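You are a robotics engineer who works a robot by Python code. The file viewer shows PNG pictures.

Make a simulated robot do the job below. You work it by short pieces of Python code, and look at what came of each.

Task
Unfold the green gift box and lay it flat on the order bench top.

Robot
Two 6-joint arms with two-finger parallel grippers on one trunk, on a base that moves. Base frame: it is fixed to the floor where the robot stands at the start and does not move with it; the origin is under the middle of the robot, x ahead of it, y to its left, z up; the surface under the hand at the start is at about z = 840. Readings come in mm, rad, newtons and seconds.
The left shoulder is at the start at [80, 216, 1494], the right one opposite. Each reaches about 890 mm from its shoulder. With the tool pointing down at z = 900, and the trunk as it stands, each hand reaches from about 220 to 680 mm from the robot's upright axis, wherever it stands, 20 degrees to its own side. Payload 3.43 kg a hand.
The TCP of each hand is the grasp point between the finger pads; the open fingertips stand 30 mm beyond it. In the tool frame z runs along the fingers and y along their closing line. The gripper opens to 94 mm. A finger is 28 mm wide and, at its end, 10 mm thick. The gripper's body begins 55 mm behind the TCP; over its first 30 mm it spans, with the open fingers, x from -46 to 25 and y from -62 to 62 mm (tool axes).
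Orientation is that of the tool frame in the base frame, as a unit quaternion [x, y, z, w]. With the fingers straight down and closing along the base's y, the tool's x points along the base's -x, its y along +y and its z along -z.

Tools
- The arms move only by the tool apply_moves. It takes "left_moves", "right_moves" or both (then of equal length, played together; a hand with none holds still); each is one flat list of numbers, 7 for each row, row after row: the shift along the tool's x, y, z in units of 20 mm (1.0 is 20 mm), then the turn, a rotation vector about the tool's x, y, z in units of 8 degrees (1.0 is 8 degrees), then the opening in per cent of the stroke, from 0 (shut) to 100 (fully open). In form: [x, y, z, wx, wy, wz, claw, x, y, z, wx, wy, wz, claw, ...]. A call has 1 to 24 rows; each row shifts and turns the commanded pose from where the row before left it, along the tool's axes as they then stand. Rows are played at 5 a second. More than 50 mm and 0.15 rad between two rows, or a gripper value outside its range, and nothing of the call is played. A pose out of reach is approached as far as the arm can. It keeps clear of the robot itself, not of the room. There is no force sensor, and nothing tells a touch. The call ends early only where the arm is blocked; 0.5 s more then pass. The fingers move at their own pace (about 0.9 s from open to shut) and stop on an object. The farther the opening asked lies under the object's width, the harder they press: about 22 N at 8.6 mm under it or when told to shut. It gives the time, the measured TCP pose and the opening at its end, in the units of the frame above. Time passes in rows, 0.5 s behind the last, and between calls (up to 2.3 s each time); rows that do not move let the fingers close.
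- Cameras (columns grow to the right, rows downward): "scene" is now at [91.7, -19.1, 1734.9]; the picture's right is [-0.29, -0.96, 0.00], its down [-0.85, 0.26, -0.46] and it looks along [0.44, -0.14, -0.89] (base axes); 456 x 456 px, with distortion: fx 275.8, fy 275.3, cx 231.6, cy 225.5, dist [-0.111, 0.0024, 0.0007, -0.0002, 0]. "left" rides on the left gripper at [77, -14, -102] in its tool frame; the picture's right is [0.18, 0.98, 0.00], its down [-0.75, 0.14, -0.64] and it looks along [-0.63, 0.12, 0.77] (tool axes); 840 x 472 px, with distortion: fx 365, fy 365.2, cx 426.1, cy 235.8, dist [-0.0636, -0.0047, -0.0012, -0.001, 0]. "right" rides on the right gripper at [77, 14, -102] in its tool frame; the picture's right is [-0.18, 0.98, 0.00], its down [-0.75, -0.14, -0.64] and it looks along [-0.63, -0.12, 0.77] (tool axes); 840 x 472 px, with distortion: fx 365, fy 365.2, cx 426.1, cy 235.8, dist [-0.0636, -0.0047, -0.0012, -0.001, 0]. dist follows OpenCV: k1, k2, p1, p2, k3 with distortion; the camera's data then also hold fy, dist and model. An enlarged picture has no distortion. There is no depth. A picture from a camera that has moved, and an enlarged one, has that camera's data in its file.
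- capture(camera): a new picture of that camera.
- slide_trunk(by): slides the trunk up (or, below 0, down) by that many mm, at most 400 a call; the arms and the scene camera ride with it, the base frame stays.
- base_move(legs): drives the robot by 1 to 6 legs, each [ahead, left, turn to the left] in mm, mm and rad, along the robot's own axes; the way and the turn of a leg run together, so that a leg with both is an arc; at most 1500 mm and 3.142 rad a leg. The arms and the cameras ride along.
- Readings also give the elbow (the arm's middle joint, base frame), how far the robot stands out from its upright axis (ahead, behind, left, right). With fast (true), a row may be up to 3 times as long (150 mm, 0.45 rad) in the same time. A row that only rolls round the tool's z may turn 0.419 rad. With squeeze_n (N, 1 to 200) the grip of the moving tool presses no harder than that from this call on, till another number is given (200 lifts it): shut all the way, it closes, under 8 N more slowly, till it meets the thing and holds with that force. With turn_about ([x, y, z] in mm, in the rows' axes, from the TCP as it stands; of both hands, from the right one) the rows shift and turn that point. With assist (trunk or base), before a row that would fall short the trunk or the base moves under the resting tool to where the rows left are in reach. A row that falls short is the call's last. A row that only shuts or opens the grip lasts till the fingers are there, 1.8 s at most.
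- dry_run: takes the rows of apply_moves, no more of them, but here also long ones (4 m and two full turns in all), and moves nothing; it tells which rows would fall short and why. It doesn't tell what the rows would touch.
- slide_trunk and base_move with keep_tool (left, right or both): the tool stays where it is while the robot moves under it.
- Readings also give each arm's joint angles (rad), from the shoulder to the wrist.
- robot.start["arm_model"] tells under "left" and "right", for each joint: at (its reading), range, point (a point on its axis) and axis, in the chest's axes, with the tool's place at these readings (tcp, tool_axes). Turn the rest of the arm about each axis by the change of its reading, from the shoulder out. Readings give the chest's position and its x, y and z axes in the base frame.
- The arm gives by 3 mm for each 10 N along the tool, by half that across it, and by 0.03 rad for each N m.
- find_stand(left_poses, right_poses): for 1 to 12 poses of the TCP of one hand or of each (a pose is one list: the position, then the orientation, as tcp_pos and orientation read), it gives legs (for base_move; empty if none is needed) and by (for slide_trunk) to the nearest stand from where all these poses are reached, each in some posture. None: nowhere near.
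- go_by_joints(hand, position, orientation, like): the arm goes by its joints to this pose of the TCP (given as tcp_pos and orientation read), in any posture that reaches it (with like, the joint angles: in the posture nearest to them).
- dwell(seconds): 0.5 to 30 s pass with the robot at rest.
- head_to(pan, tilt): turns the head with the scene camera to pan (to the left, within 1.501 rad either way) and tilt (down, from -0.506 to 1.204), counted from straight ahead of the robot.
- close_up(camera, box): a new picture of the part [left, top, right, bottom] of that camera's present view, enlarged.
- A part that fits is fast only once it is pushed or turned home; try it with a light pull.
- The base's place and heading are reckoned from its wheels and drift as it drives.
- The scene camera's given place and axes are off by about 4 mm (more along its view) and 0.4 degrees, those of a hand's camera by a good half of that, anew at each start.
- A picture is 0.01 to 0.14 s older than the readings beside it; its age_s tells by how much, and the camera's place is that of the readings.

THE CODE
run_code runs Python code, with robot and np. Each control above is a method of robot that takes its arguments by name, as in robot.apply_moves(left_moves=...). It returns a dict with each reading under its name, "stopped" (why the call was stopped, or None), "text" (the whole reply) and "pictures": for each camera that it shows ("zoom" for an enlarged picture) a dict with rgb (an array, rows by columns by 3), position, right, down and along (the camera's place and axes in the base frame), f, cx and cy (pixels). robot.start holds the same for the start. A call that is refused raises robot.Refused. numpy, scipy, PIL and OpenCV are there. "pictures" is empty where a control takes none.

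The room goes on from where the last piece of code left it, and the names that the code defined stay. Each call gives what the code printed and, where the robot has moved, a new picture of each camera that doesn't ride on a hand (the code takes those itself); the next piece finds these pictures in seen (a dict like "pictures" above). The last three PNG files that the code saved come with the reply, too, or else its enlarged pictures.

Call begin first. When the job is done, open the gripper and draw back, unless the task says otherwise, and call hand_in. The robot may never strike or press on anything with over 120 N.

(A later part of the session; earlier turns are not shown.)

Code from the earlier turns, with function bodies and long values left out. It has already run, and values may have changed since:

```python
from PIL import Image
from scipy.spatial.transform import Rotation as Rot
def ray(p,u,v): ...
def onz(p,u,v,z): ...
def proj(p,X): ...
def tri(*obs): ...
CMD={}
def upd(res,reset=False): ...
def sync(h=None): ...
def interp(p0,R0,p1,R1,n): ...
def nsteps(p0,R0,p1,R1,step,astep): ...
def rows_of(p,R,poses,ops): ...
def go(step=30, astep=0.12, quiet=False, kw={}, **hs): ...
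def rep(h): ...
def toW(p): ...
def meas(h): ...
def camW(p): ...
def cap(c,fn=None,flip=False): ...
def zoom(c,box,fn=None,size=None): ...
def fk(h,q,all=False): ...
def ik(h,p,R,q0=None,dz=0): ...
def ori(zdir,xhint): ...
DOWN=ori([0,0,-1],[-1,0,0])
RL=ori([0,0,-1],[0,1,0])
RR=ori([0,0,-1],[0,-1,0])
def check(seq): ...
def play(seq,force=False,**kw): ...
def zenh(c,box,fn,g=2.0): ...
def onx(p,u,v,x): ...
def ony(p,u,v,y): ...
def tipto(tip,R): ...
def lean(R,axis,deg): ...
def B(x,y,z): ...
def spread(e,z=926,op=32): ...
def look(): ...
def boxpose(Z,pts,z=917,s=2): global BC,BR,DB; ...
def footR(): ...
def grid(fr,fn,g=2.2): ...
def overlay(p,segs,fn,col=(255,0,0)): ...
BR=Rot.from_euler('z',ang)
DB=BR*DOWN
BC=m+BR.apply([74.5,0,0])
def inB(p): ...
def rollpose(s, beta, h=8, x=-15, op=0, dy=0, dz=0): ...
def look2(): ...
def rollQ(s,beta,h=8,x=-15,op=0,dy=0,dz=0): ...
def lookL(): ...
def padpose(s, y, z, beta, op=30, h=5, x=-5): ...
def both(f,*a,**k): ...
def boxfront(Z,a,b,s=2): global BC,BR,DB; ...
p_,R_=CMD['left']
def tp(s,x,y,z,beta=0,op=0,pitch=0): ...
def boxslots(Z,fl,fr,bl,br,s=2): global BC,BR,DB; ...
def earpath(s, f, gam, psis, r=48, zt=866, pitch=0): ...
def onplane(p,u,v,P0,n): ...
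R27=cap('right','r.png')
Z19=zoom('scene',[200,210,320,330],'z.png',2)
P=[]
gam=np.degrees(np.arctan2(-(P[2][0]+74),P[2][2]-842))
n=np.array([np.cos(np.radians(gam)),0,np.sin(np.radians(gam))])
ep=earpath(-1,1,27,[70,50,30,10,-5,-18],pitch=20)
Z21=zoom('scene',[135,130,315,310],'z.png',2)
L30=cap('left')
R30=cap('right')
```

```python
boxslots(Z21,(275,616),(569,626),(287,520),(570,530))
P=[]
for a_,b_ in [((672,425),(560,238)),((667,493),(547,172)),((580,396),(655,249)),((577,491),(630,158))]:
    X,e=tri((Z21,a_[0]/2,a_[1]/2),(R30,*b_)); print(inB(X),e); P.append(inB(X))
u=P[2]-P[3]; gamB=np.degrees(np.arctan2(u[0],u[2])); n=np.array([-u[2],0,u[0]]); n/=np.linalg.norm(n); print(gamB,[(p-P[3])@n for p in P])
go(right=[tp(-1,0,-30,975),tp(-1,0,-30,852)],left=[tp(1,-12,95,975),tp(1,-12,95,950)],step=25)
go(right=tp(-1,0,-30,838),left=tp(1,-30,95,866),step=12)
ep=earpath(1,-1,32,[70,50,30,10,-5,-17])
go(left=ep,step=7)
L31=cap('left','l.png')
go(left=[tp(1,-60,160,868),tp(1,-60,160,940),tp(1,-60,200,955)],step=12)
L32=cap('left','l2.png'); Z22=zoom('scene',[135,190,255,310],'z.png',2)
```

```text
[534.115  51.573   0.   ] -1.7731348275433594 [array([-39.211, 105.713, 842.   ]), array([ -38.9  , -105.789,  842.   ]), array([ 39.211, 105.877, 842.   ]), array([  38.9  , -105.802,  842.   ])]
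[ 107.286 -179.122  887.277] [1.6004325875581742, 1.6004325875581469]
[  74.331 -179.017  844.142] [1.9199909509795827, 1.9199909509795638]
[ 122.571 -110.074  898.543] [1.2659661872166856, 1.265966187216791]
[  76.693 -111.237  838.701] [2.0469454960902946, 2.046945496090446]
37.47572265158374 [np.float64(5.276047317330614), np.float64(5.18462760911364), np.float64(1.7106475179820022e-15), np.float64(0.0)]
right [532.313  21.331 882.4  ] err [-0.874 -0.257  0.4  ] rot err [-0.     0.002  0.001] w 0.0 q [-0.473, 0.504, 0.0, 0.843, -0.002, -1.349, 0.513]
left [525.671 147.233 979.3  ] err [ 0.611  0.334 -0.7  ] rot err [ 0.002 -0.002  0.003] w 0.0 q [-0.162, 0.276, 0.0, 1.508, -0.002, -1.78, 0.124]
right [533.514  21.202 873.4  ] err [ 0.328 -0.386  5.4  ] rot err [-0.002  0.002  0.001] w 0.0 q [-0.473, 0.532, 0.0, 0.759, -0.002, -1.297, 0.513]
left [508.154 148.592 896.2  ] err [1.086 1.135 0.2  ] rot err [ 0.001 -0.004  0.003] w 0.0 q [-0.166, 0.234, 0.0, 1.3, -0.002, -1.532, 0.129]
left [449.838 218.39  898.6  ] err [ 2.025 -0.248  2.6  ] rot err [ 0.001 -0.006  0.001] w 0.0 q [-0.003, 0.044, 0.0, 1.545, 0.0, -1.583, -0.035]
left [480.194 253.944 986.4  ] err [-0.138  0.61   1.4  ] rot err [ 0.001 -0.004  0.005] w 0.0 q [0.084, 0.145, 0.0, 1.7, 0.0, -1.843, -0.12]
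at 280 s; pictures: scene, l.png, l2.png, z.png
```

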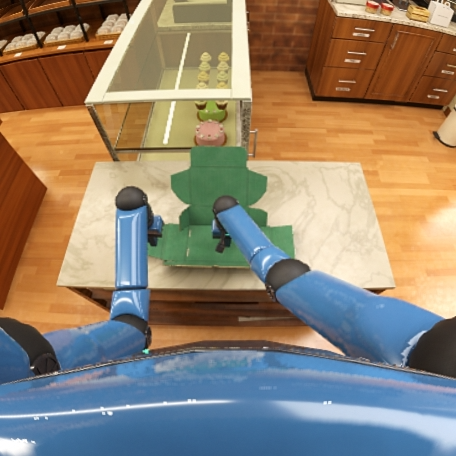

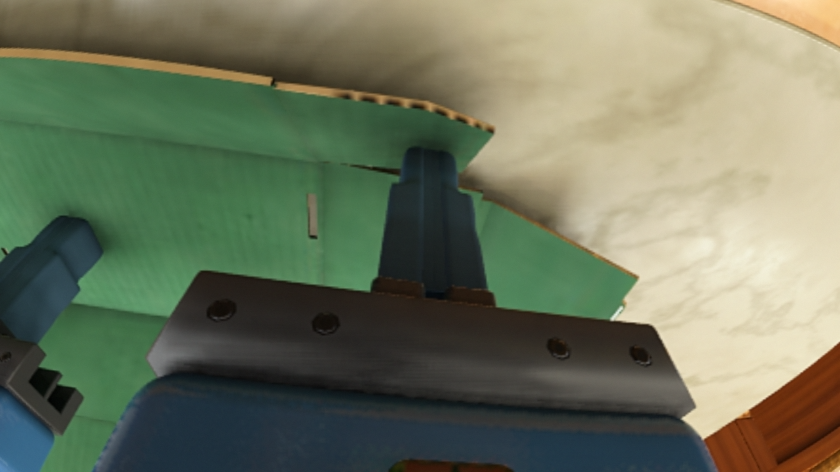

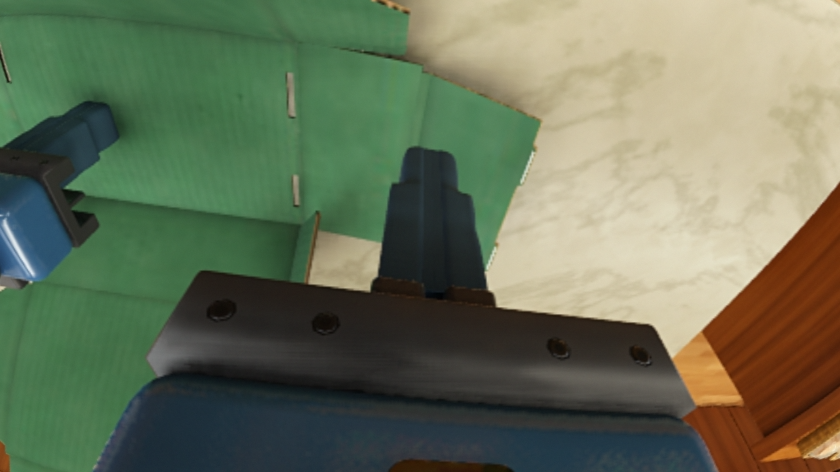

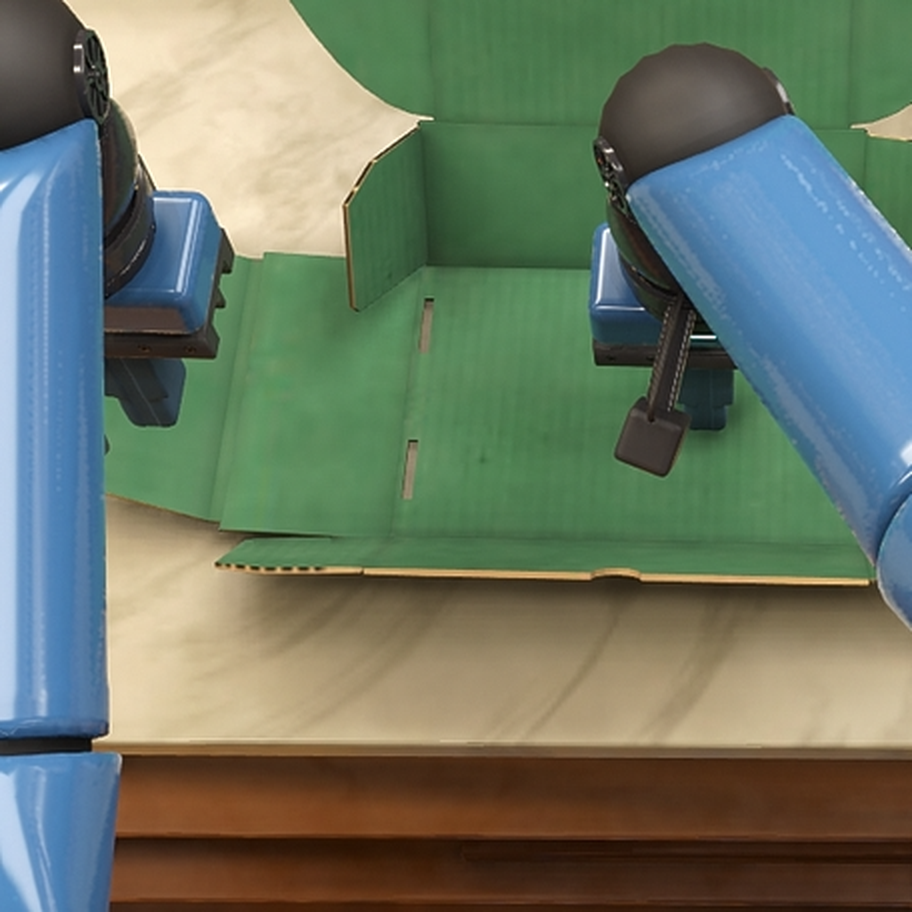

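```python
def boxside(Z,f,b,s_,s=2):
    global BC,BR,DB
    p,q=onz(Z,f[0]/s,f[1]/s,842),onz(Z,b[0]/s,b[1]/s,842); d=q-p
    BR=Rot.from_euler('z',np.arctan2(d[1],d[0])); BC=(p+q)/2-BR.apply([0,s_*105.8,0]); BC[2]=0; DB=BR*DOWN
    print(BC,np.degrees(BR.as_rotvec()[2]),np.linalg.norm(d))
boxside(Z22,(410,470),(427.5,324),1)
ep=earpath(1,1,37,[70,50,30,10,-5,-19],pitch=20,zt=864)
go(left=[tp(1,20,100,950,0,0,20),tp(1,25,100,864,0,0,20)],step=20)
go(left=ep,step=7)
L33=cap('left','l.png')
go(left=[tp(1,55,160,868,0,0,20),tp(1,30,170,900,0,0,10),tp(1,10,215,950,0,0,0)],step=12)
L34=cap('left','l2.png'); Z23=zoom('scene',[135,130,315,310],'z.png',2)
```

```text
[532.445  52.256   0.   ] -1.353214978639677 79.07922836677673
left [551.546 151.488 894.4  ] err [ 2.004 -0.392  2.209] rot err [ 0.001 -0.004 -0.003] w 0.0 q [-0.162, 0.157, 0.0, 1.353, -0.051, -1.162, 0.14]
left [623.538 216.221 893.6  ] err [1.439 1.823 1.409] rot err [ 0.    -0.002 -0.003] w 0.0 q [-0.007, 0.375, 0.0, 1.042, 0.009, -1.068, -0.031]
left [547.23  269.417 982.   ] err [-0.289  2.457  2.   ] rot err [-0.001 -0.004 -0.002] w 0.0 q [0.103, 0.337, 0.0, 1.419, 0.002, -1.754, -0.138]
at 290 s; pictures: scene, l.png, l2.png, z.png
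```

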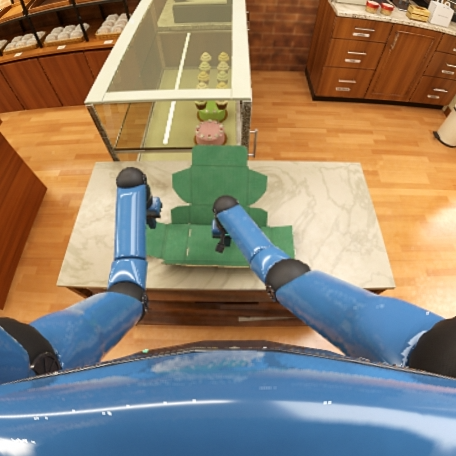

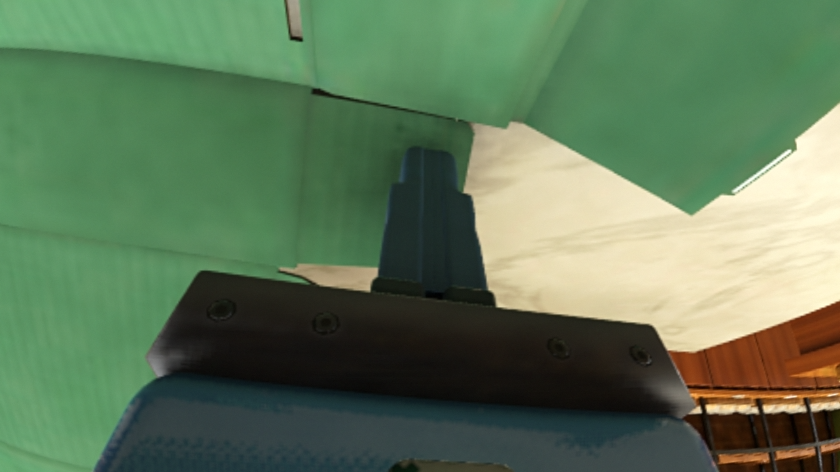

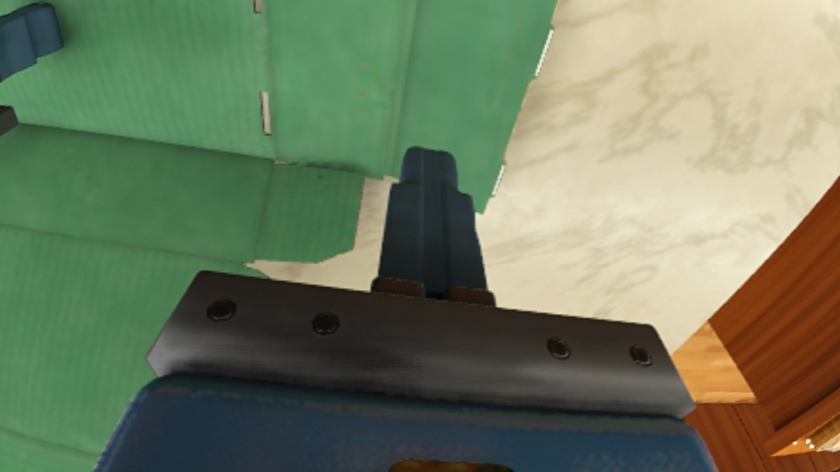

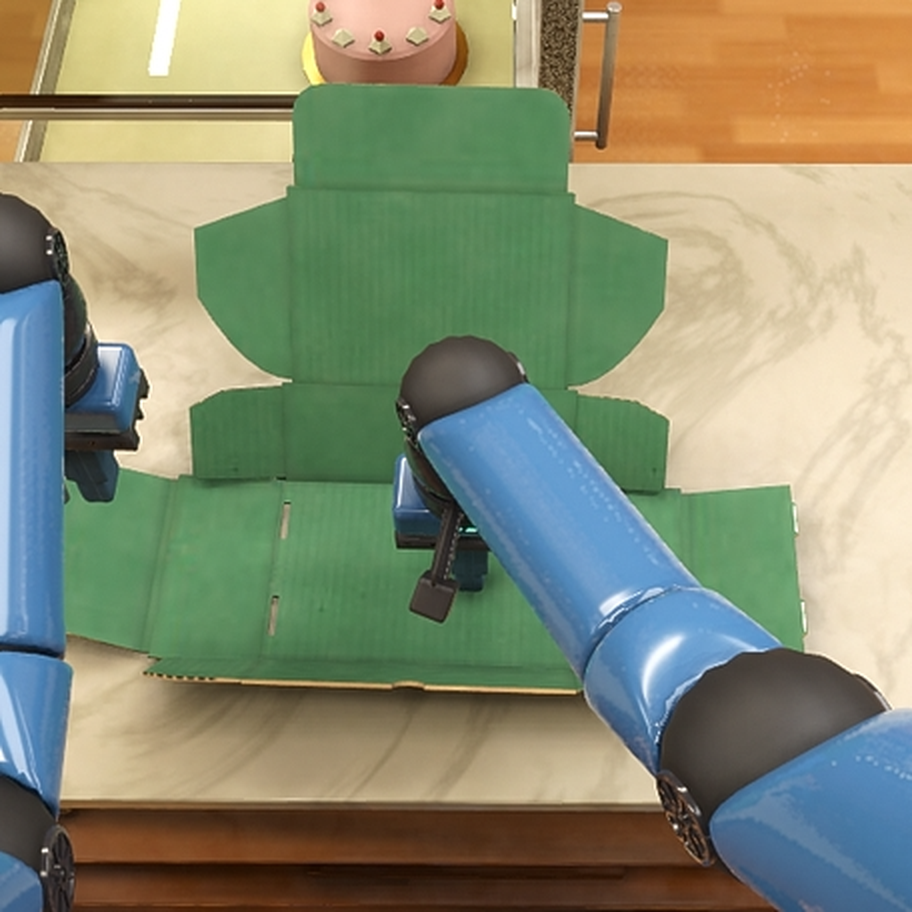

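```python
def wallpath(s,f,y,gams,r=55,pitch=0):
    out=[]; pr=np.radians(pitch)
    ex=np.array([np.cos(pr),0,np.sin(pr)])   # finger's half-width direction (towards +x)
    for g in np.radians(gams):
        u=np.array([f*np.sin(g),0,np.cos(g)]); n=np.array([-f*np.cos(g),0,np.sin(g)])
        P=np.array([f*74,y,841.3])+r*u+1.3*n
        c=P+ex*13*np.tanh(8*(ex@n))
        out.append(tp(s,c[0],c[1],c[2],0,0,pitch))
    return out
wp=wallpath(1,1,80,[30,45,55,65,75,83,90],pitch=12)
print([inB(e[0]+e[1].apply([0,0,30])) for e in wp])
go(left=[tp(1,70,100,940,0,0,12),wp[0]],step=20)
go(left=wp[1:],step=6)
p_,R_=CMD['left']; go(left=(p_-[0,0,3],R_,0),step=3)
upd(robot.dwell(seconds=3))
L35=cap('left','l.png'); Z24=zoom('scene',[135,130,315,310],'z.png',2)
```

```text
[array([ 87.658,  80.   , 886.879]), array([ 99.26 ,  80.   , 878.408]), array([105.641,  80.   , 871.219]), array([111.259,  80.   , 863.163]), array([121.756,  80.   , 855.721]), array([136.094,  80.   , 850.922]), array([140.834,  80.   , 845.115])]
left [617.636 132.304 917.6  ] err [1.903 1.993 1.377] rot err [-0.002 -0.    -0.   ] w 0.0 q [-0.175, 0.452, 0.0, 1.028, -0.028, -1.274, 0.147]
CHECK left 12 [664.155 129.167 880.266] err 3.8 [-0.167  0.825  0.     0.218 -0.037 -0.826  0.157]
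Traceback (most recent call last):
  File "code66", line 13, in <module>
    go(left=wp[1:],step=6)
    ~~^^^^^^^^^^^^^^^^^^^^
  File "code3", line 54, in go
    res=play(seq,**kw)
  File "code6", line 17, in play
    if not force and not check(seq): raise RuntimeError('unreachable')
                                     ^^^^^^^^^^^^^^^^^^^^^^^^^^^^^^^^^
RuntimeError: unreachable
at 292 s; pictures: scene
```

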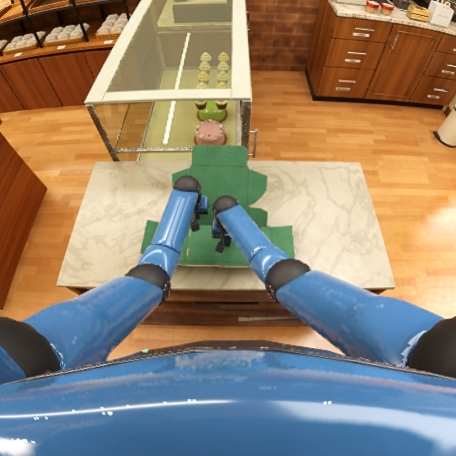

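```python
wp=wallpath(1,1,85,[30,45,55,65,75,83,90],pitch=27,r=52)
go(left=wp[0],step=10)
go(left=wp[1:],step=6)
p_,R_=CMD['left']; go(left=(p_-[0,0,3],R_,0),step=3)
upd(robot.dwell(seconds=3))
L35=cap('left','l.png'); Z24=zoom('scene',[135,130,315,310],'z.png',2)
```

```text
left [609.58  136.903 909.7  ] err [1.473 1.411 1.886] rot err [-0.001  0.002  0.   ] w 0.0 q [-0.182, 0.271, 0.0, 1.22, -0.077, -1.026, 0.173]
left [660.393 134.253 878.2  ] err [ 2.028 -0.053  2.976] rot err [0.001 0.002 0.001] w 0.0 q [-0.168, 0.497, 0.0, 0.763, -0.084, -0.794, 0.18]
left [659.319 134.95  875.8  ] err [0.954 0.645 3.576] rot err [ 0.    -0.002  0.   ] w 0.0 q [-0.168, 0.499, 0.0, 0.75, -0.086, -0.785, 0.182]
at 301 s; pictures: scene, l.png, z.png
```

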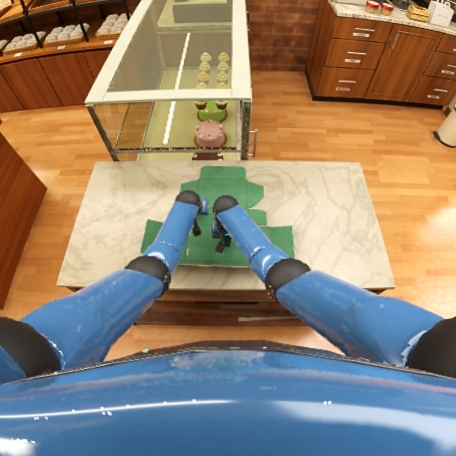

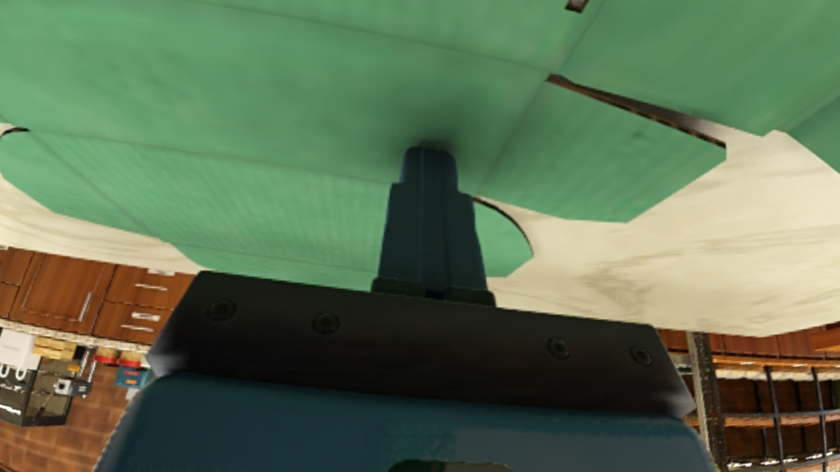

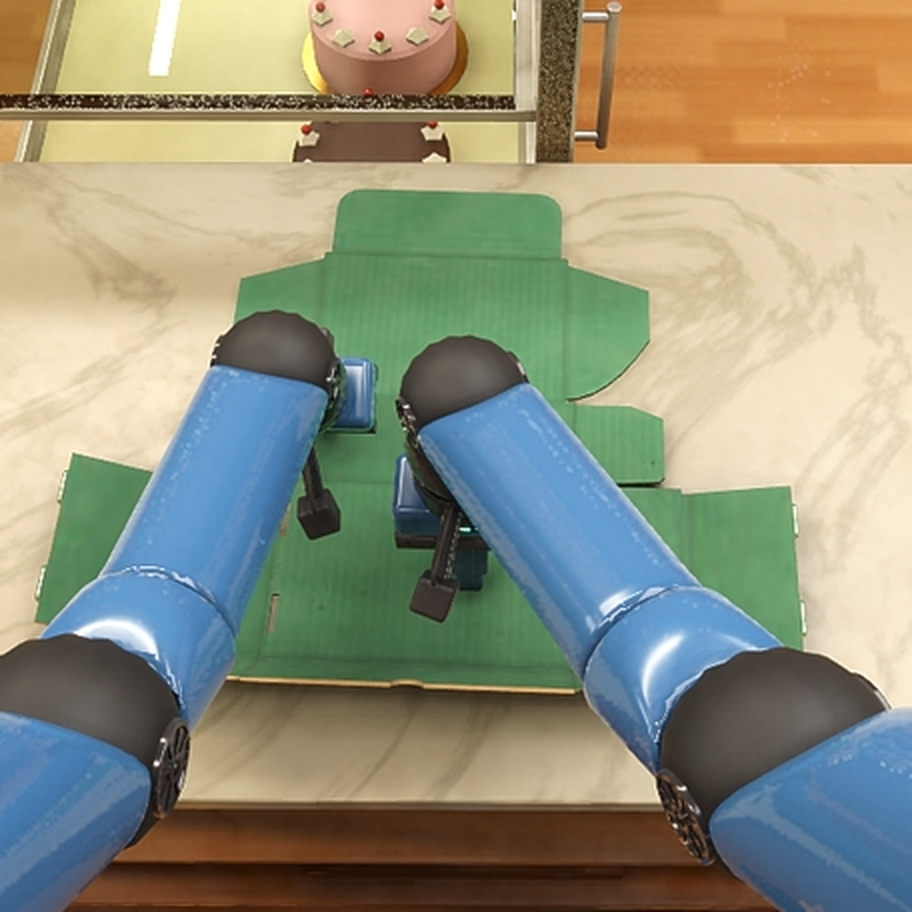

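```python
wp=wallpath(1,-1,90,[25,45,55,65,75,83,90],pitch=0,r=50)
print([inB(e[0]+e[1].apply([0,0,30])) for e in wp])
go(left=[tp(1,130,90,890,0,0,27),tp(1,0,110,920,0,0,0),tp(1,-60,95,915),wp[0]],step=20)
go(left=wp[1:],step=6)
p_,R_=CMD['left']; go(left=(p_-[0,0,3],R_,0),step=3)
upd(robot.dwell(seconds=4))
go(left=[(p_+[0,0,25],R_,0),tp(1,-60,330,945)],right=[tp(-1,0,-30,870),tp(-1,-60,-330,945)],step=20)
sync()
Z25=zoom('scene',[125,135,315,325],'z.png',2)
L36=cap('left');R36=cap('right')
Image.fromarray(np.vstack([R36['rgb'],L36['rgb']])).save('c.png')
```

```text
[array([-80.953,  90.   , 887.165]), array([-95.436,  90.   , 877.575]), array([-101.215,   90.   ,  871.044]), array([-105.796,   90.   ,  863.609]), array([-109.367,   90.   ,  855.497]), array([-113.708,   90.   ,  848.684]), array([-124. ,   90. ,  842.6])]
left [453.757 144.892 918.1  ] err [0.116 0.749 0.935] rot err [-0.002 -0.    -0.   ] w 0.0 q [-0.194, 0.075, 0.0, 1.578, 0.003, -1.651, 0.161]
left [410.909 145.441 873.7  ] err [0.304 0.282 1.1  ] rot err [-0.004 -0.003 -0.002] w 0.0 q [-0.215, -0.033, 0.0, 1.56, 0.003, -1.525, 0.18]
left [410.972 145.568 872.7  ] err [0.367 0.408 3.1  ] rot err [-0.004 -0.003 -0.002] w 0.0 q [-0.215, -0.031, 0.0, 1.553, 0.003, -1.52, 0.18]
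left [481.781 383.311 976.   ] err [ 1.526 -0.271  1.   ] rot err [-0.002 -0.    -0.   ] w 0.0 q [0.387, 0.23, 0.0, 1.557, 0.003, -1.787, -0.421]
right [ 466.586 -276.252  975.5  ] err [ 1.917 -0.017  0.5  ] rot err [-0.002  0.002  0.004] w 0.0 q [0.168, 0.096, 0.0, 1.73, -0.002, -1.827, -0.138]
at 316 s; pictures: scene, z.png, c.png
```

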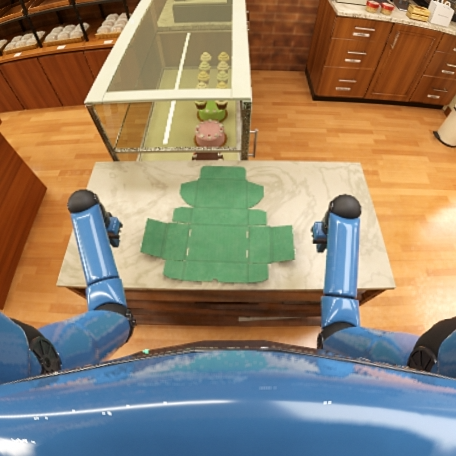

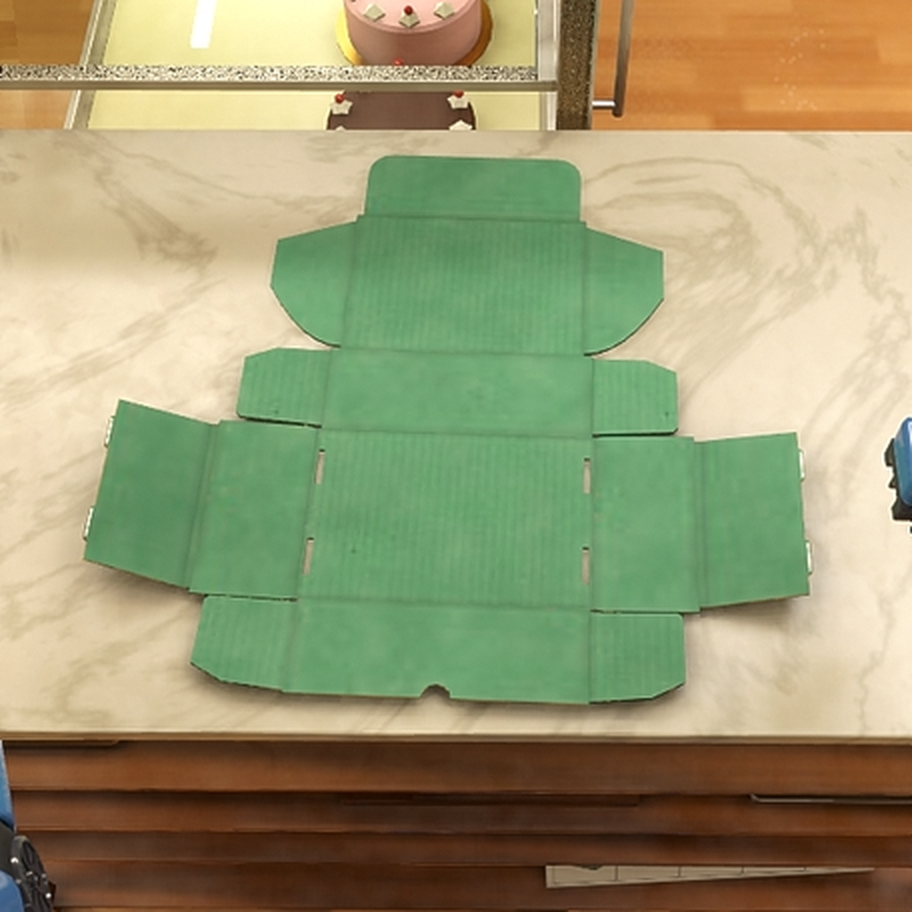

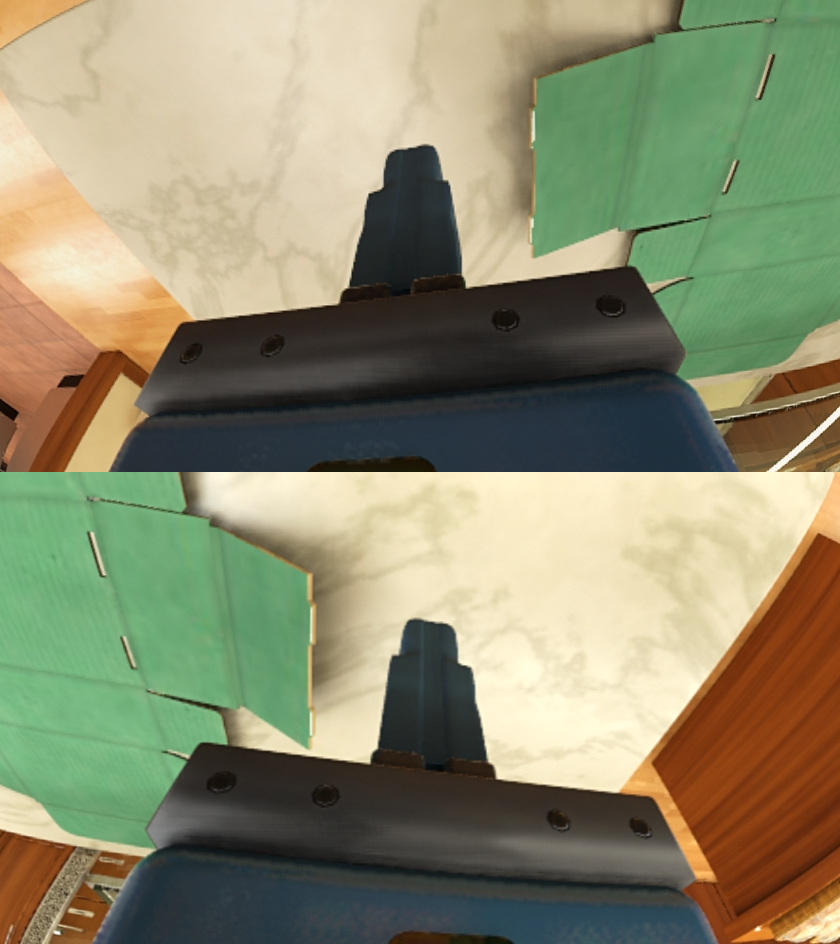

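```python
boxslots(Z25,(308,556),(586,567),(320,467),(587,476))
def flaps(Z,L,R,zl,zr,ll,rr):
    for n,(a_,p,b_) in dict(L=(zl,L,ll),R=(zr,R,rr)).items():
        X,e=tri((Z,a_[0]/2,a_[1]/2),(p,*b_)); print(n,inB(X),np.round(e,1))
flaps(Z25,L36,R36,(119,400),(796,432),(310,276),(534,257))
flaps(Z25,L36,R36,(84,559),(808,596),(311,102),(535,79))
def tr(s,x,y,z,beta=0,op=0):
    R=BR*lean(RL if s>0 else RR,'x',-s*beta); return (tipto(B(x,y,z),R),R,op)
go(left=[tr(1,0,194,900),tr(1,0,194,856)],right=[tr(-1,0,-194,900),tr(-1,0,-194,856)],step=20,astep=0.14)
go(left=tr(1,0,194,832),right=tr(-1,0,-194,832),step=4)
Zp=zoom('scene',[125,135,315,325],'z.png',2)
upd(robot.dwell(seconds=25))
go(left=[tr(1,0,194,860),tr(1,0,220,920),tp(1,-60,330,945)],right=[tr(-1,0,-194,860),tr(-1,0,-220,920),tp(-1,-60,-330,945)],step=20,astep=0.14)
Z26=zoom('scene',[125,135,315,325],'z2.png',2)
L37=cap('left');R37=cap('right')
Image.fromarray(np.vstack([R37['rgb'],L37['rgb']])).save('c.png')
```

```text
[534.878  52.834   0.   ] -1.9051154169038136 [array([-38.608, 106.184, 842.   ]), array([ -39.129, -106.132,  842.   ]), array([ 38.608, 105.907, 842.   ]), array([  39.129, -105.959,  842.   ])]
L [ 71.779 263.202 882.842] [2.1 2.1]
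R [  70.746 -268.279  871.055] [1.7 1.7]
L [-61.184 263.839 875.863] [1.4 1.4]
R [ -62.737 -268.325  861.93 ] [1.6 1.6]
left [541.185 248.557 886.7  ] err [-0.142  1.83   0.7  ] rot err [ 0.004 -0.001  0.001] w 0.0 q [0.058, 0.326, 0.0, 1.138, -0.005, -1.464, -1.669]
right [ 526.906 -141.011  886.1  ] err [-1.523  0.047  0.1  ] rot err [-0.006  0.002 -0.002] w 0.0 q [-0.157, 0.29, 0.0, 1.19, -0.003, -1.482, -1.37]
left [540.617 249.    872.1  ] err [-0.71   2.274 10.1  ] rot err [ 0.007 -0.008  0.001] w 0.0 q [0.058, 0.354, 0.0, 1.042, -0.005, -1.393, -1.669]
right [ 528.073 -142.31   872.3  ] err [-0.355 -1.251 10.3  ] rot err [-0.006 -0.011 -0.002] w 0.0 q [-0.157, 0.309, 0.0, 1.108, -0.007, -1.412, -1.368]
left [484.663 385.741 974.7  ] err [-1.219  1.095 -0.3  ] rot err [-0.004 -0.001  0.002] w 0.0 q [0.387, 0.241, 0.0, 1.541, 0.003, -1.782, -0.426]
right [ 461.875 -275.706  975.7  ] err [-2.066 -0.717  0.7  ] rot err [ 0.002  0.    -0.009] w 0.0 q [0.168, 0.089, 0.0, 1.738, 0.002, -1.827, -0.117]
at 350 s; pictures: scene, z.png, z2.png, c.png
```

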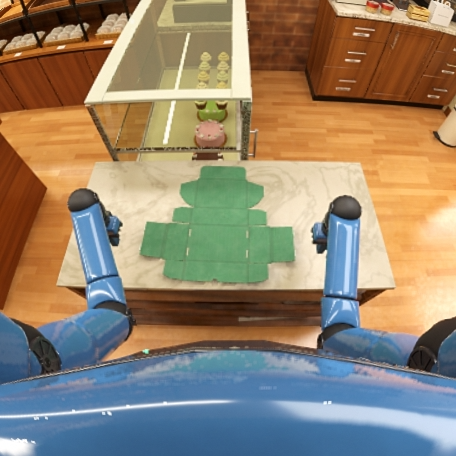

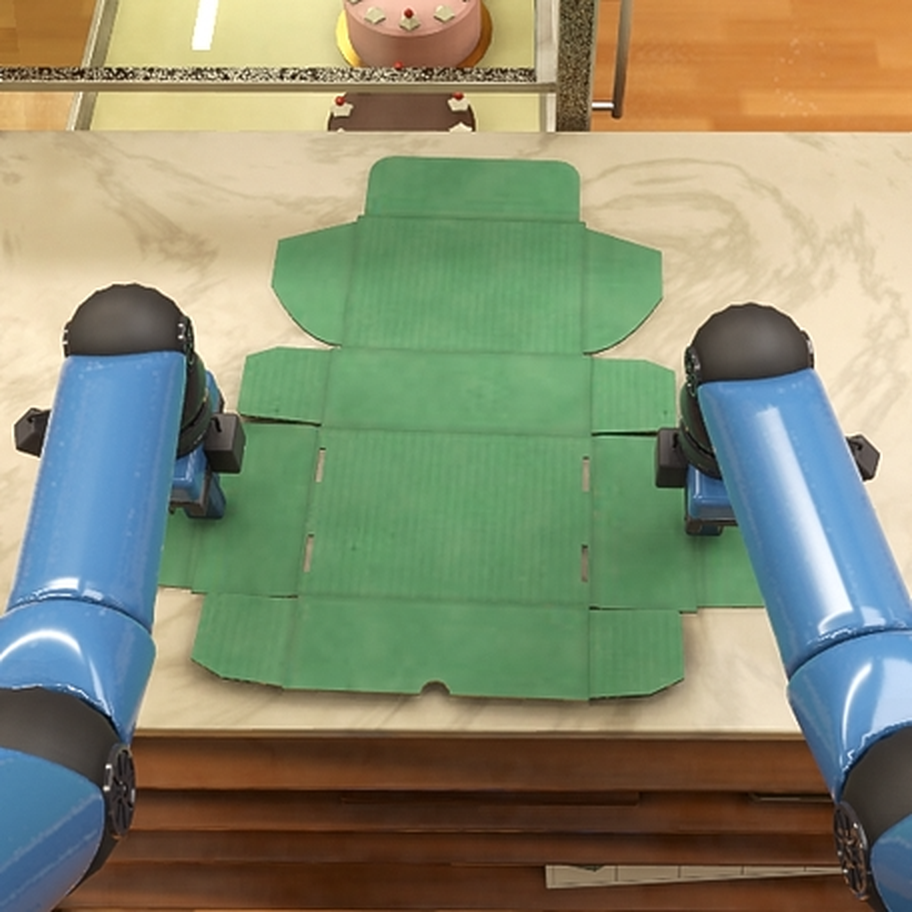

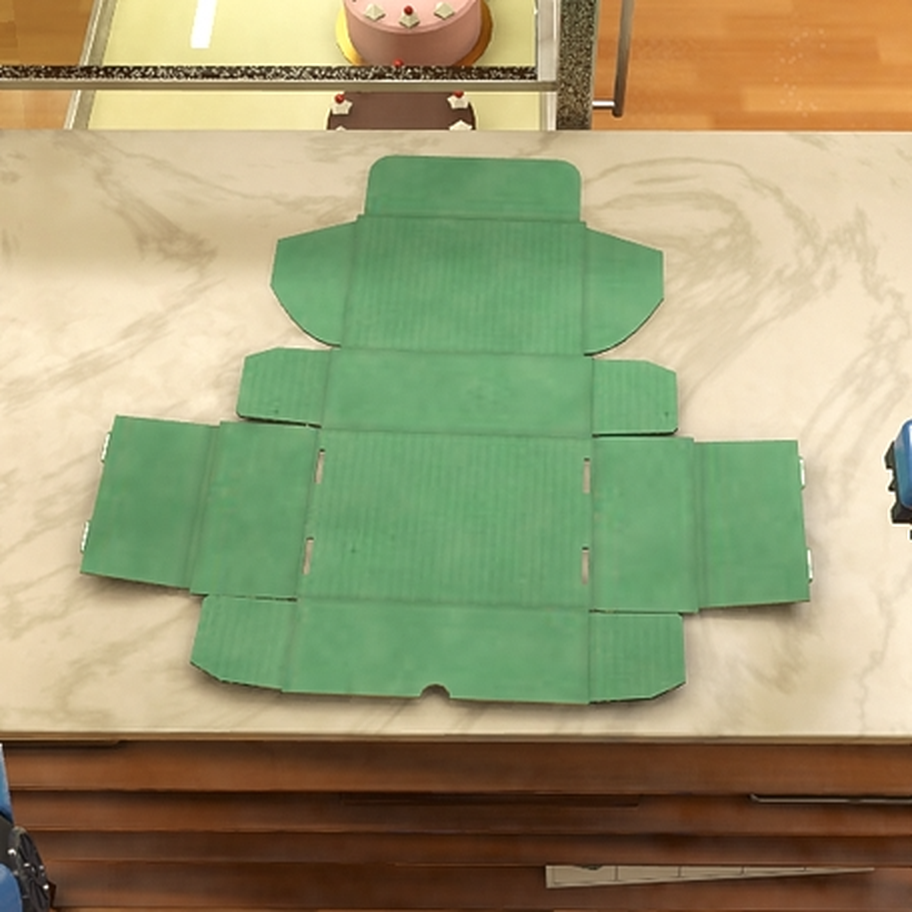

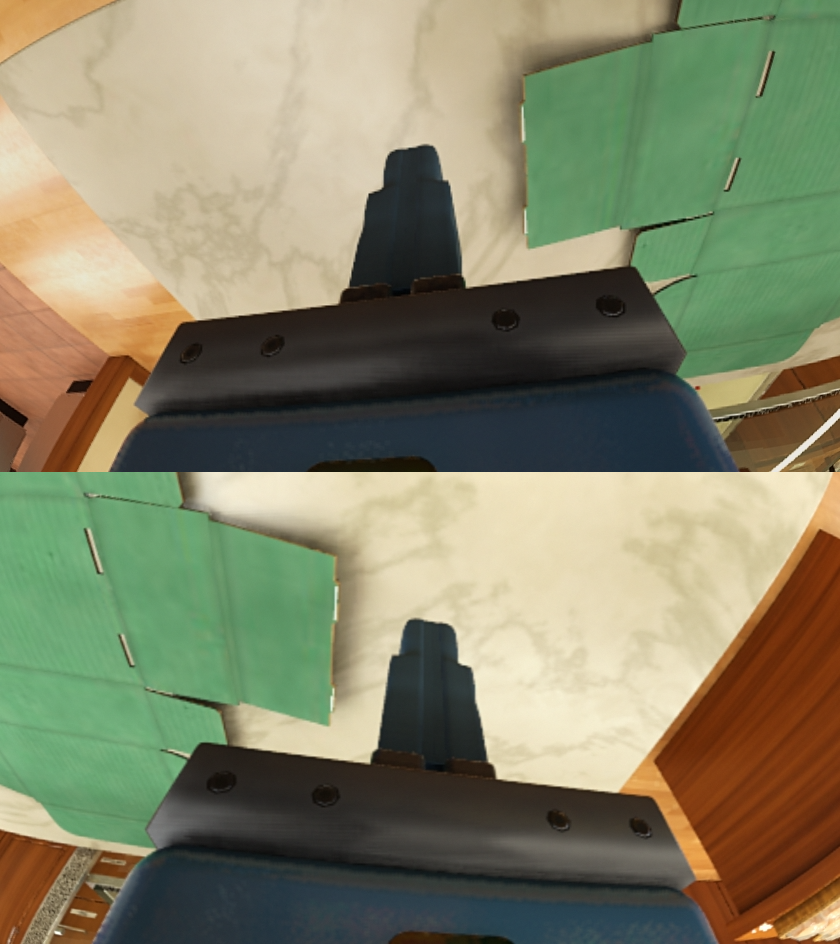

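```python
flaps(Z26,L37,R37,(116,415),(797,440),(328,253),(528,248))
flaps(Z26,L37,R37,(81,572),(809,601),(336,85),(525,75))
flaps(Z26,L37,R37,(220,421),(693,437),(241,232),(621,229))
go(left=[tr(1,0,197,900),tr(1,0,197,852)],right=[tr(-1,0,-197,900),tr(-1,0,-197,852)],step=20,astep=0.14)
go(left=tr(1,0,197,829),right=tr(-1,0,-197,829),step=4)
upd(robot.dwell(seconds=30))
go(left=[tr(1,0,197,860),tr(1,0,220,920),tp(1,-60,330,945)],right=[tr(-1,0,-197,860),tr(-1,0,-220,920),tp(-1,-60,-330,945)],step=20,astep=0.14)
Z27=zoom('scene',[125,135,315,325],'z2.png',2)
L38=cap('left');R38=cap('right')
Image.fromarray(np.vstack([R38['rgb'],L38['rgb']])).save('c.png')
```

```text
L [ 72.121 272.093 858.599] [2.2 2.2]
R [  71.26  -271.536  856.041] [0.8 0.8]
L [-60.869 273.588 850.058] [1.4 1.4]
R [ -65.428 -270.689  854.615] [0.1 0.1]
L [ 81.388 193.649 838.632] [2. 2.]
R [  77.749 -190.873  843.165] [0.5 0.5]
left [540.903 249.727 881.6  ] err [-0.524  0.002 -0.4  ] rot err [ 0.007  0.002 -0.002] w 0.0 q [0.063, 0.335, 0.0, 1.107, -0.005, -1.443, -1.676]
right [ 527.276 -145.945  881.4  ] err [-1.052 -1.888 -0.6  ] rot err [-0.001  0.006 -0.005] w 0.0 q [-0.148, 0.291, 0.0, 1.175, -0.002, -1.471, -1.375]
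left [540.303 250.266 872.8  ] err [-1.124  0.541 13.8  ] rot err [ 0.008 -0.013  0.001] w 0.0 q [0.063, 0.358, 0.0, 1.031, -0.005, -1.382, -1.677]
right [ 526.52 -144.3   872.9 ] err [-1.808 -0.242 13.9  ] rot err [-0.001 -0.012 -0.005] w 0.0 q [-0.147, 0.311, 0.0, 1.105, 0.0, -1.412, -1.377]
left [486.782 386.338 975.1  ] err [0.901 1.692 0.1  ] rot err [0.004 0.001 0.002] w 0.0 q [0.386, 0.244, 0.0, 1.536, -0.002, -1.778, -0.428]
right [ 461.495 -275.832  974.3  ] err [-2.445 -0.842 -0.7  ] rot err [ 0.003 -0.006 -0.009] w 0.0 q [0.168, 0.084, 0.0, 1.742, 0.002, -1.822, -0.119]
at 390 s; pictures: scene, z2.png, c.png
```

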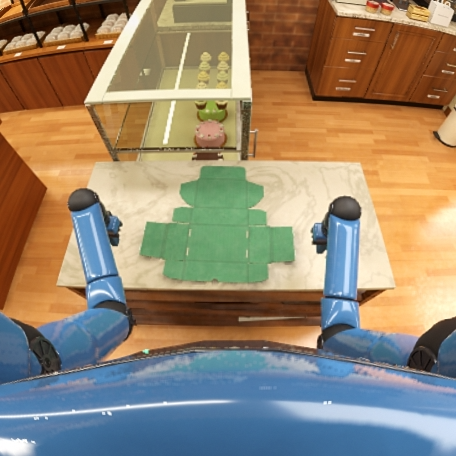

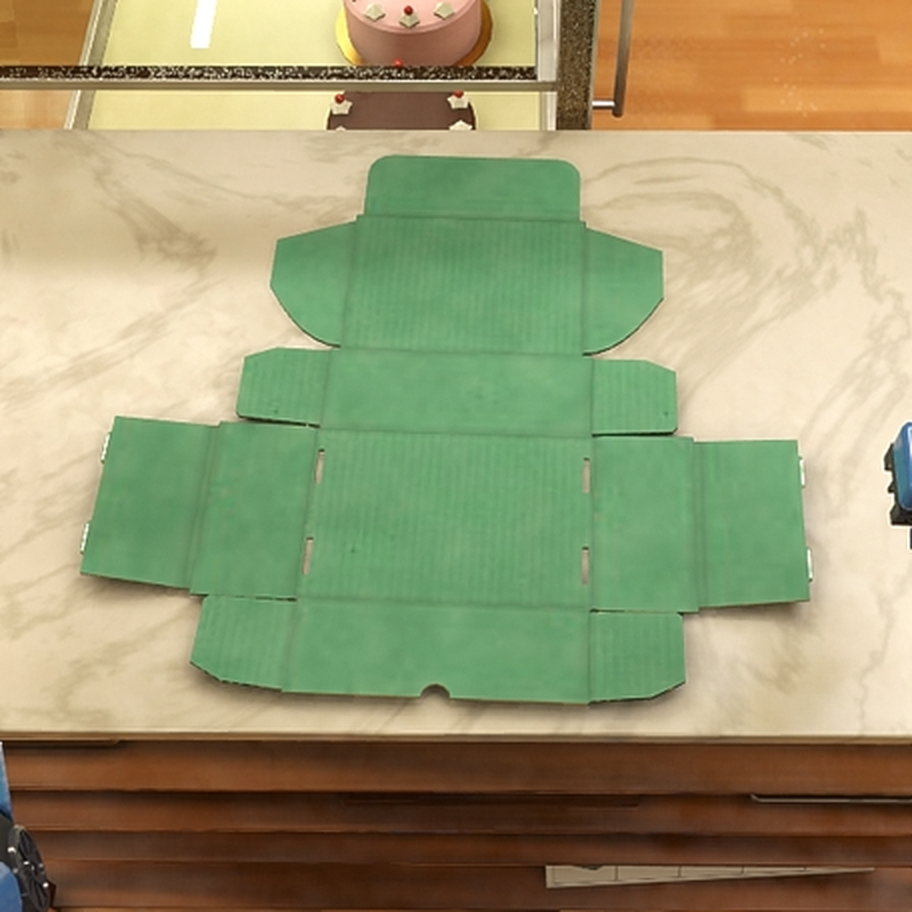

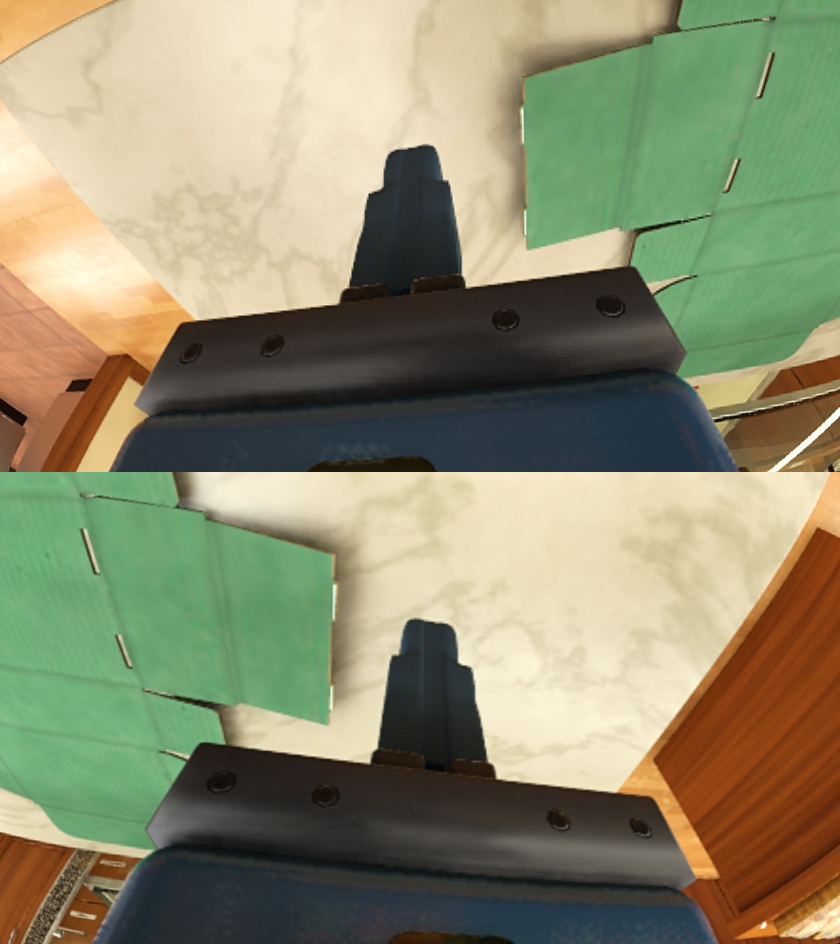

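```python
F50=lean(DOWN,'y',-50)
print(ik('left',[400,295,895],F50),ik('right',[400,-200,895],F50))
go(left=[([440,330,960],lean(DOWN,'y',-25),100),([410,305,905],F50,100)],right=[([440,-240,960],lean(DOWN,'y',-25),100),([410,-205,905],F50,100)],step=20)
L39=cap('left');R39=cap('right')
Image.fromarray(np.vstack([R39['rgb'],L39['rgb']])).save('c.png')
a=zoom('left',[60,0,520,220],'a.png'); b=zoom('right',[330,0,790,220],'b.png')
```

```text
(array([ 0.437, -0.417,  0.   ,  1.718,  0.649, -0.578, -0.864]), np.float64(1.790728322194337e-12)) (array([-0.085, -0.47 ,  0.   ,  1.749, -0.179, -0.414,  0.224]), np.float64(2.7462388667604846e-12))
clock: 391.8
left_tcp_pos: [493.4, 164.9, 915.8]
left_orientation: [0.146, 0.914, -0.059, 0.374]
left_width: 93.4
left_joint angles: [0.44, -0.363, 0.0, 1.803, 0.447, -0.766, -0.661]
left_elbow: [49.3, 171.4, 1141.9]
left hand out of reach, approached as far as the arm can: row 8 (row 8: the arm would meet the robot's body; short by 14.0 mm and 0.087 rad)
right_tcp_pos: [323.0, -322.8, 903.8]
right_orientation: [0.144, 0.895, -0.069, 0.416]
right_width: 93.8
right_joint angles: [-0.054, -0.461, 0.0, 1.78, -0.117, -0.452, 0.145]
right_elbow: [-114.2, -193.6, 1152.6]
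left joints allow a turn about the tool's z of: [2.269, -3.665]
right joints allow a turn about the tool's z of: [2.793, -3.142]
trunk travel left (down, up): [-825.0, 15.0]
robot x, y, heading: [1.3, -1.2, -0.31]
stands out: [450.0, 369.0, 370.0, 355.0]
chest position: [0.3, -0.2, 1493.3]
chest axes: [[0.952, -0.3061, -0.0003], [0.3061, 0.952, -0.0001], [0.0003, 0.0, 1.0]]
head pan, tilt: [-0.002, 1.052]
left [416.481 311.736 915.8  ] err [0. 0. 0.] rot err [0. 0. 0.] w 93.4 q [0.44, -0.363, 0.0, 1.803, 0.447, -0.766, -0.661]
right [ 408.145 -204.808  903.8  ] err [0. 0. 0.] rot err [0. 0. 0.] w 93.8 q [-0.054, -0.461, 0.0, 1.78, -0.117, -0.452, 0.145]
at 392 s; pictures: scene, c.png, a.png, b.png
```

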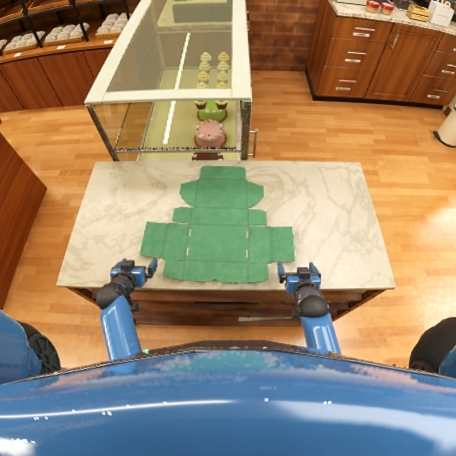

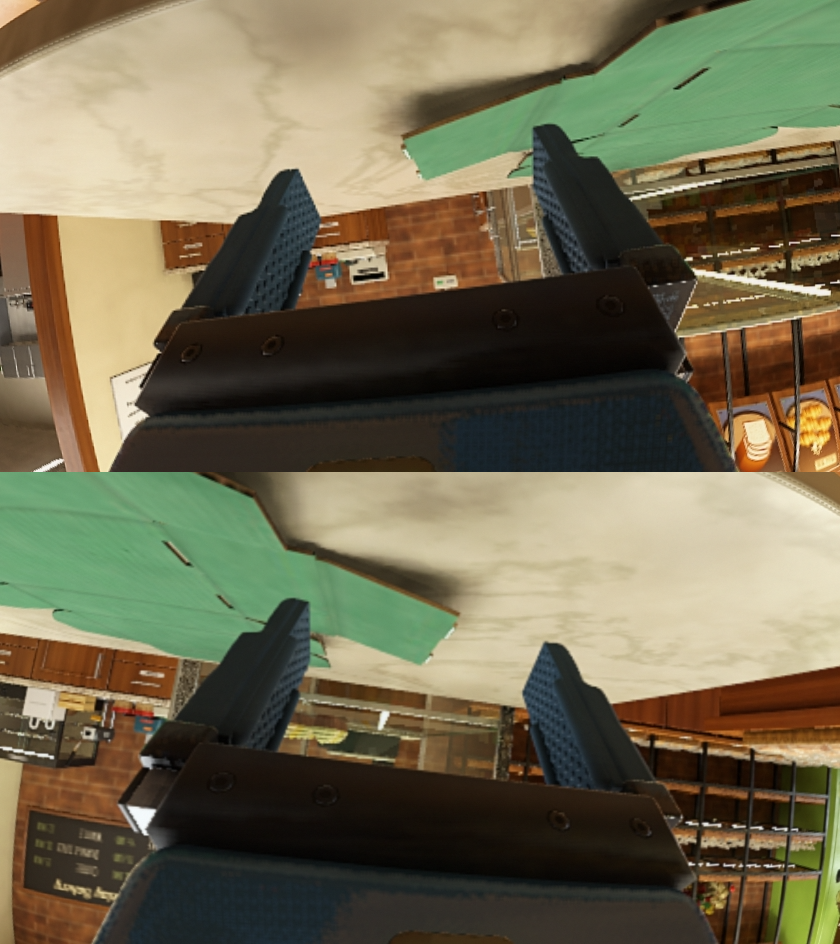

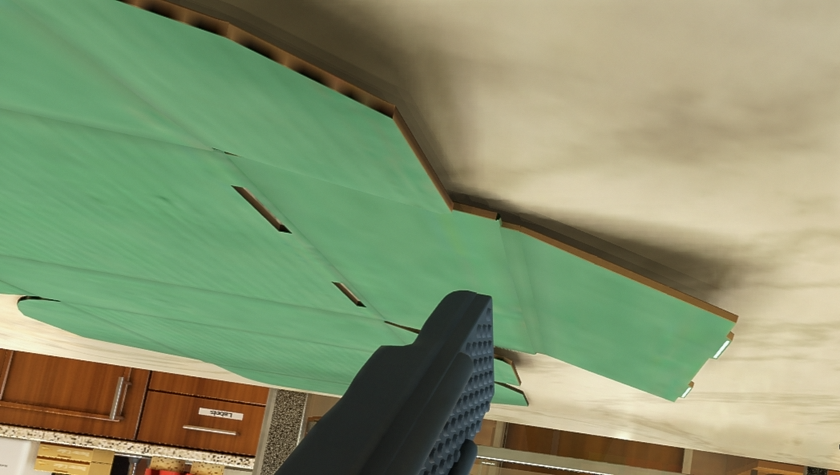

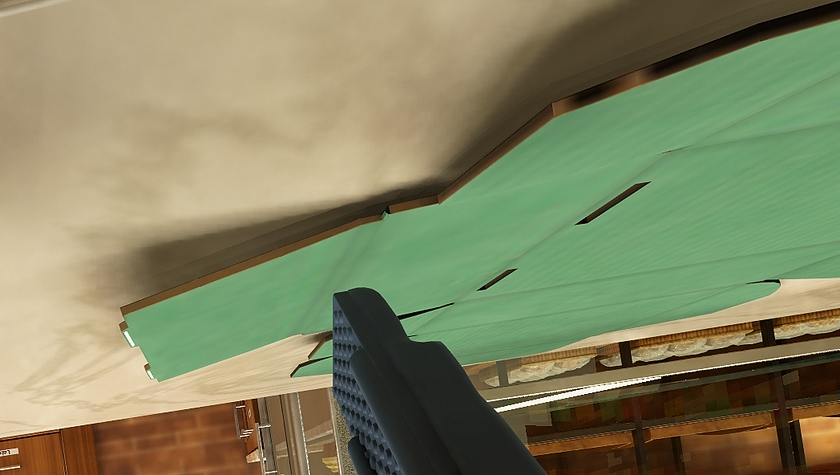

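```python
for n,zz,p,uv in [('L flap front',(81,573),a,(736,322)),('L flap back',(115,416),a,(675,402)),('L outer front',(190,593),a,(497,219)),('L ear F tip',(191,662),a,(392,118)),('L ear F corner',(224,683),a,(228,38)),('L slot',(308,556),a,(262,209)),('L back ear',(245,357),a,(521,385)),('L dust',(276,240),a,(528,405)),
                  ('R flap front',(809,601),b,(123,316)),('R flap back',(797,440),b,(160,381)),('R outer front',(698,612),b,(389,214)),('R ear F tip',(685,684),b,(555,116)),('R ear F corner',(655,699),b,(760,42)),('R slot',(585,567),b,(612,203)),('R dust',(663,251),b,(291,377))]:
    X,e=tri((Z27,zz[0]/2,zz[1]/2),(p,*uv)); print(n,inB(X),np.round(e,1))
```

```text
L flap front [-68.063 272.367 862.215] [3.4 3.4]
L flap back [ 67.587 273.509 861.919] [3.3 3.3]
L outer front [-71.973 193.533 844.598] [3.2 3.2]
L ear F tip [-128.346  181.094  854.123] [3.5 3.5]
L ear F corner [-141.348  155.482  852.784] [4.4 4.4]
L slot [-35.764 108.827 840.25 ] [3. 3.]
L back ear [135.014 181.299 851.667] [3.6 3.6]
L dust [265.012 173.735 841.248] [2.7 2.7]
R flap front [ -68.758 -270.826  862.509] [1.9 1.9]
R flap back [  67.302 -271.272  861.807] [1.6 1.6]
R outer front [ -73.46  -191.051  846.797] [1.7 1.7]
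R ear F tip [-131.67  -179.02   855.545] [2.2 2.2]
R ear F corner [-144.633 -156.321  856.637] [1. 1.]
R slot [ -38.025 -106.77   842.096] [1.8 1.8]
R dust [ 264.672 -171.721  843.108] [1.9 1.9]
at 392 s; pictures: none, as the robot has not moved
```

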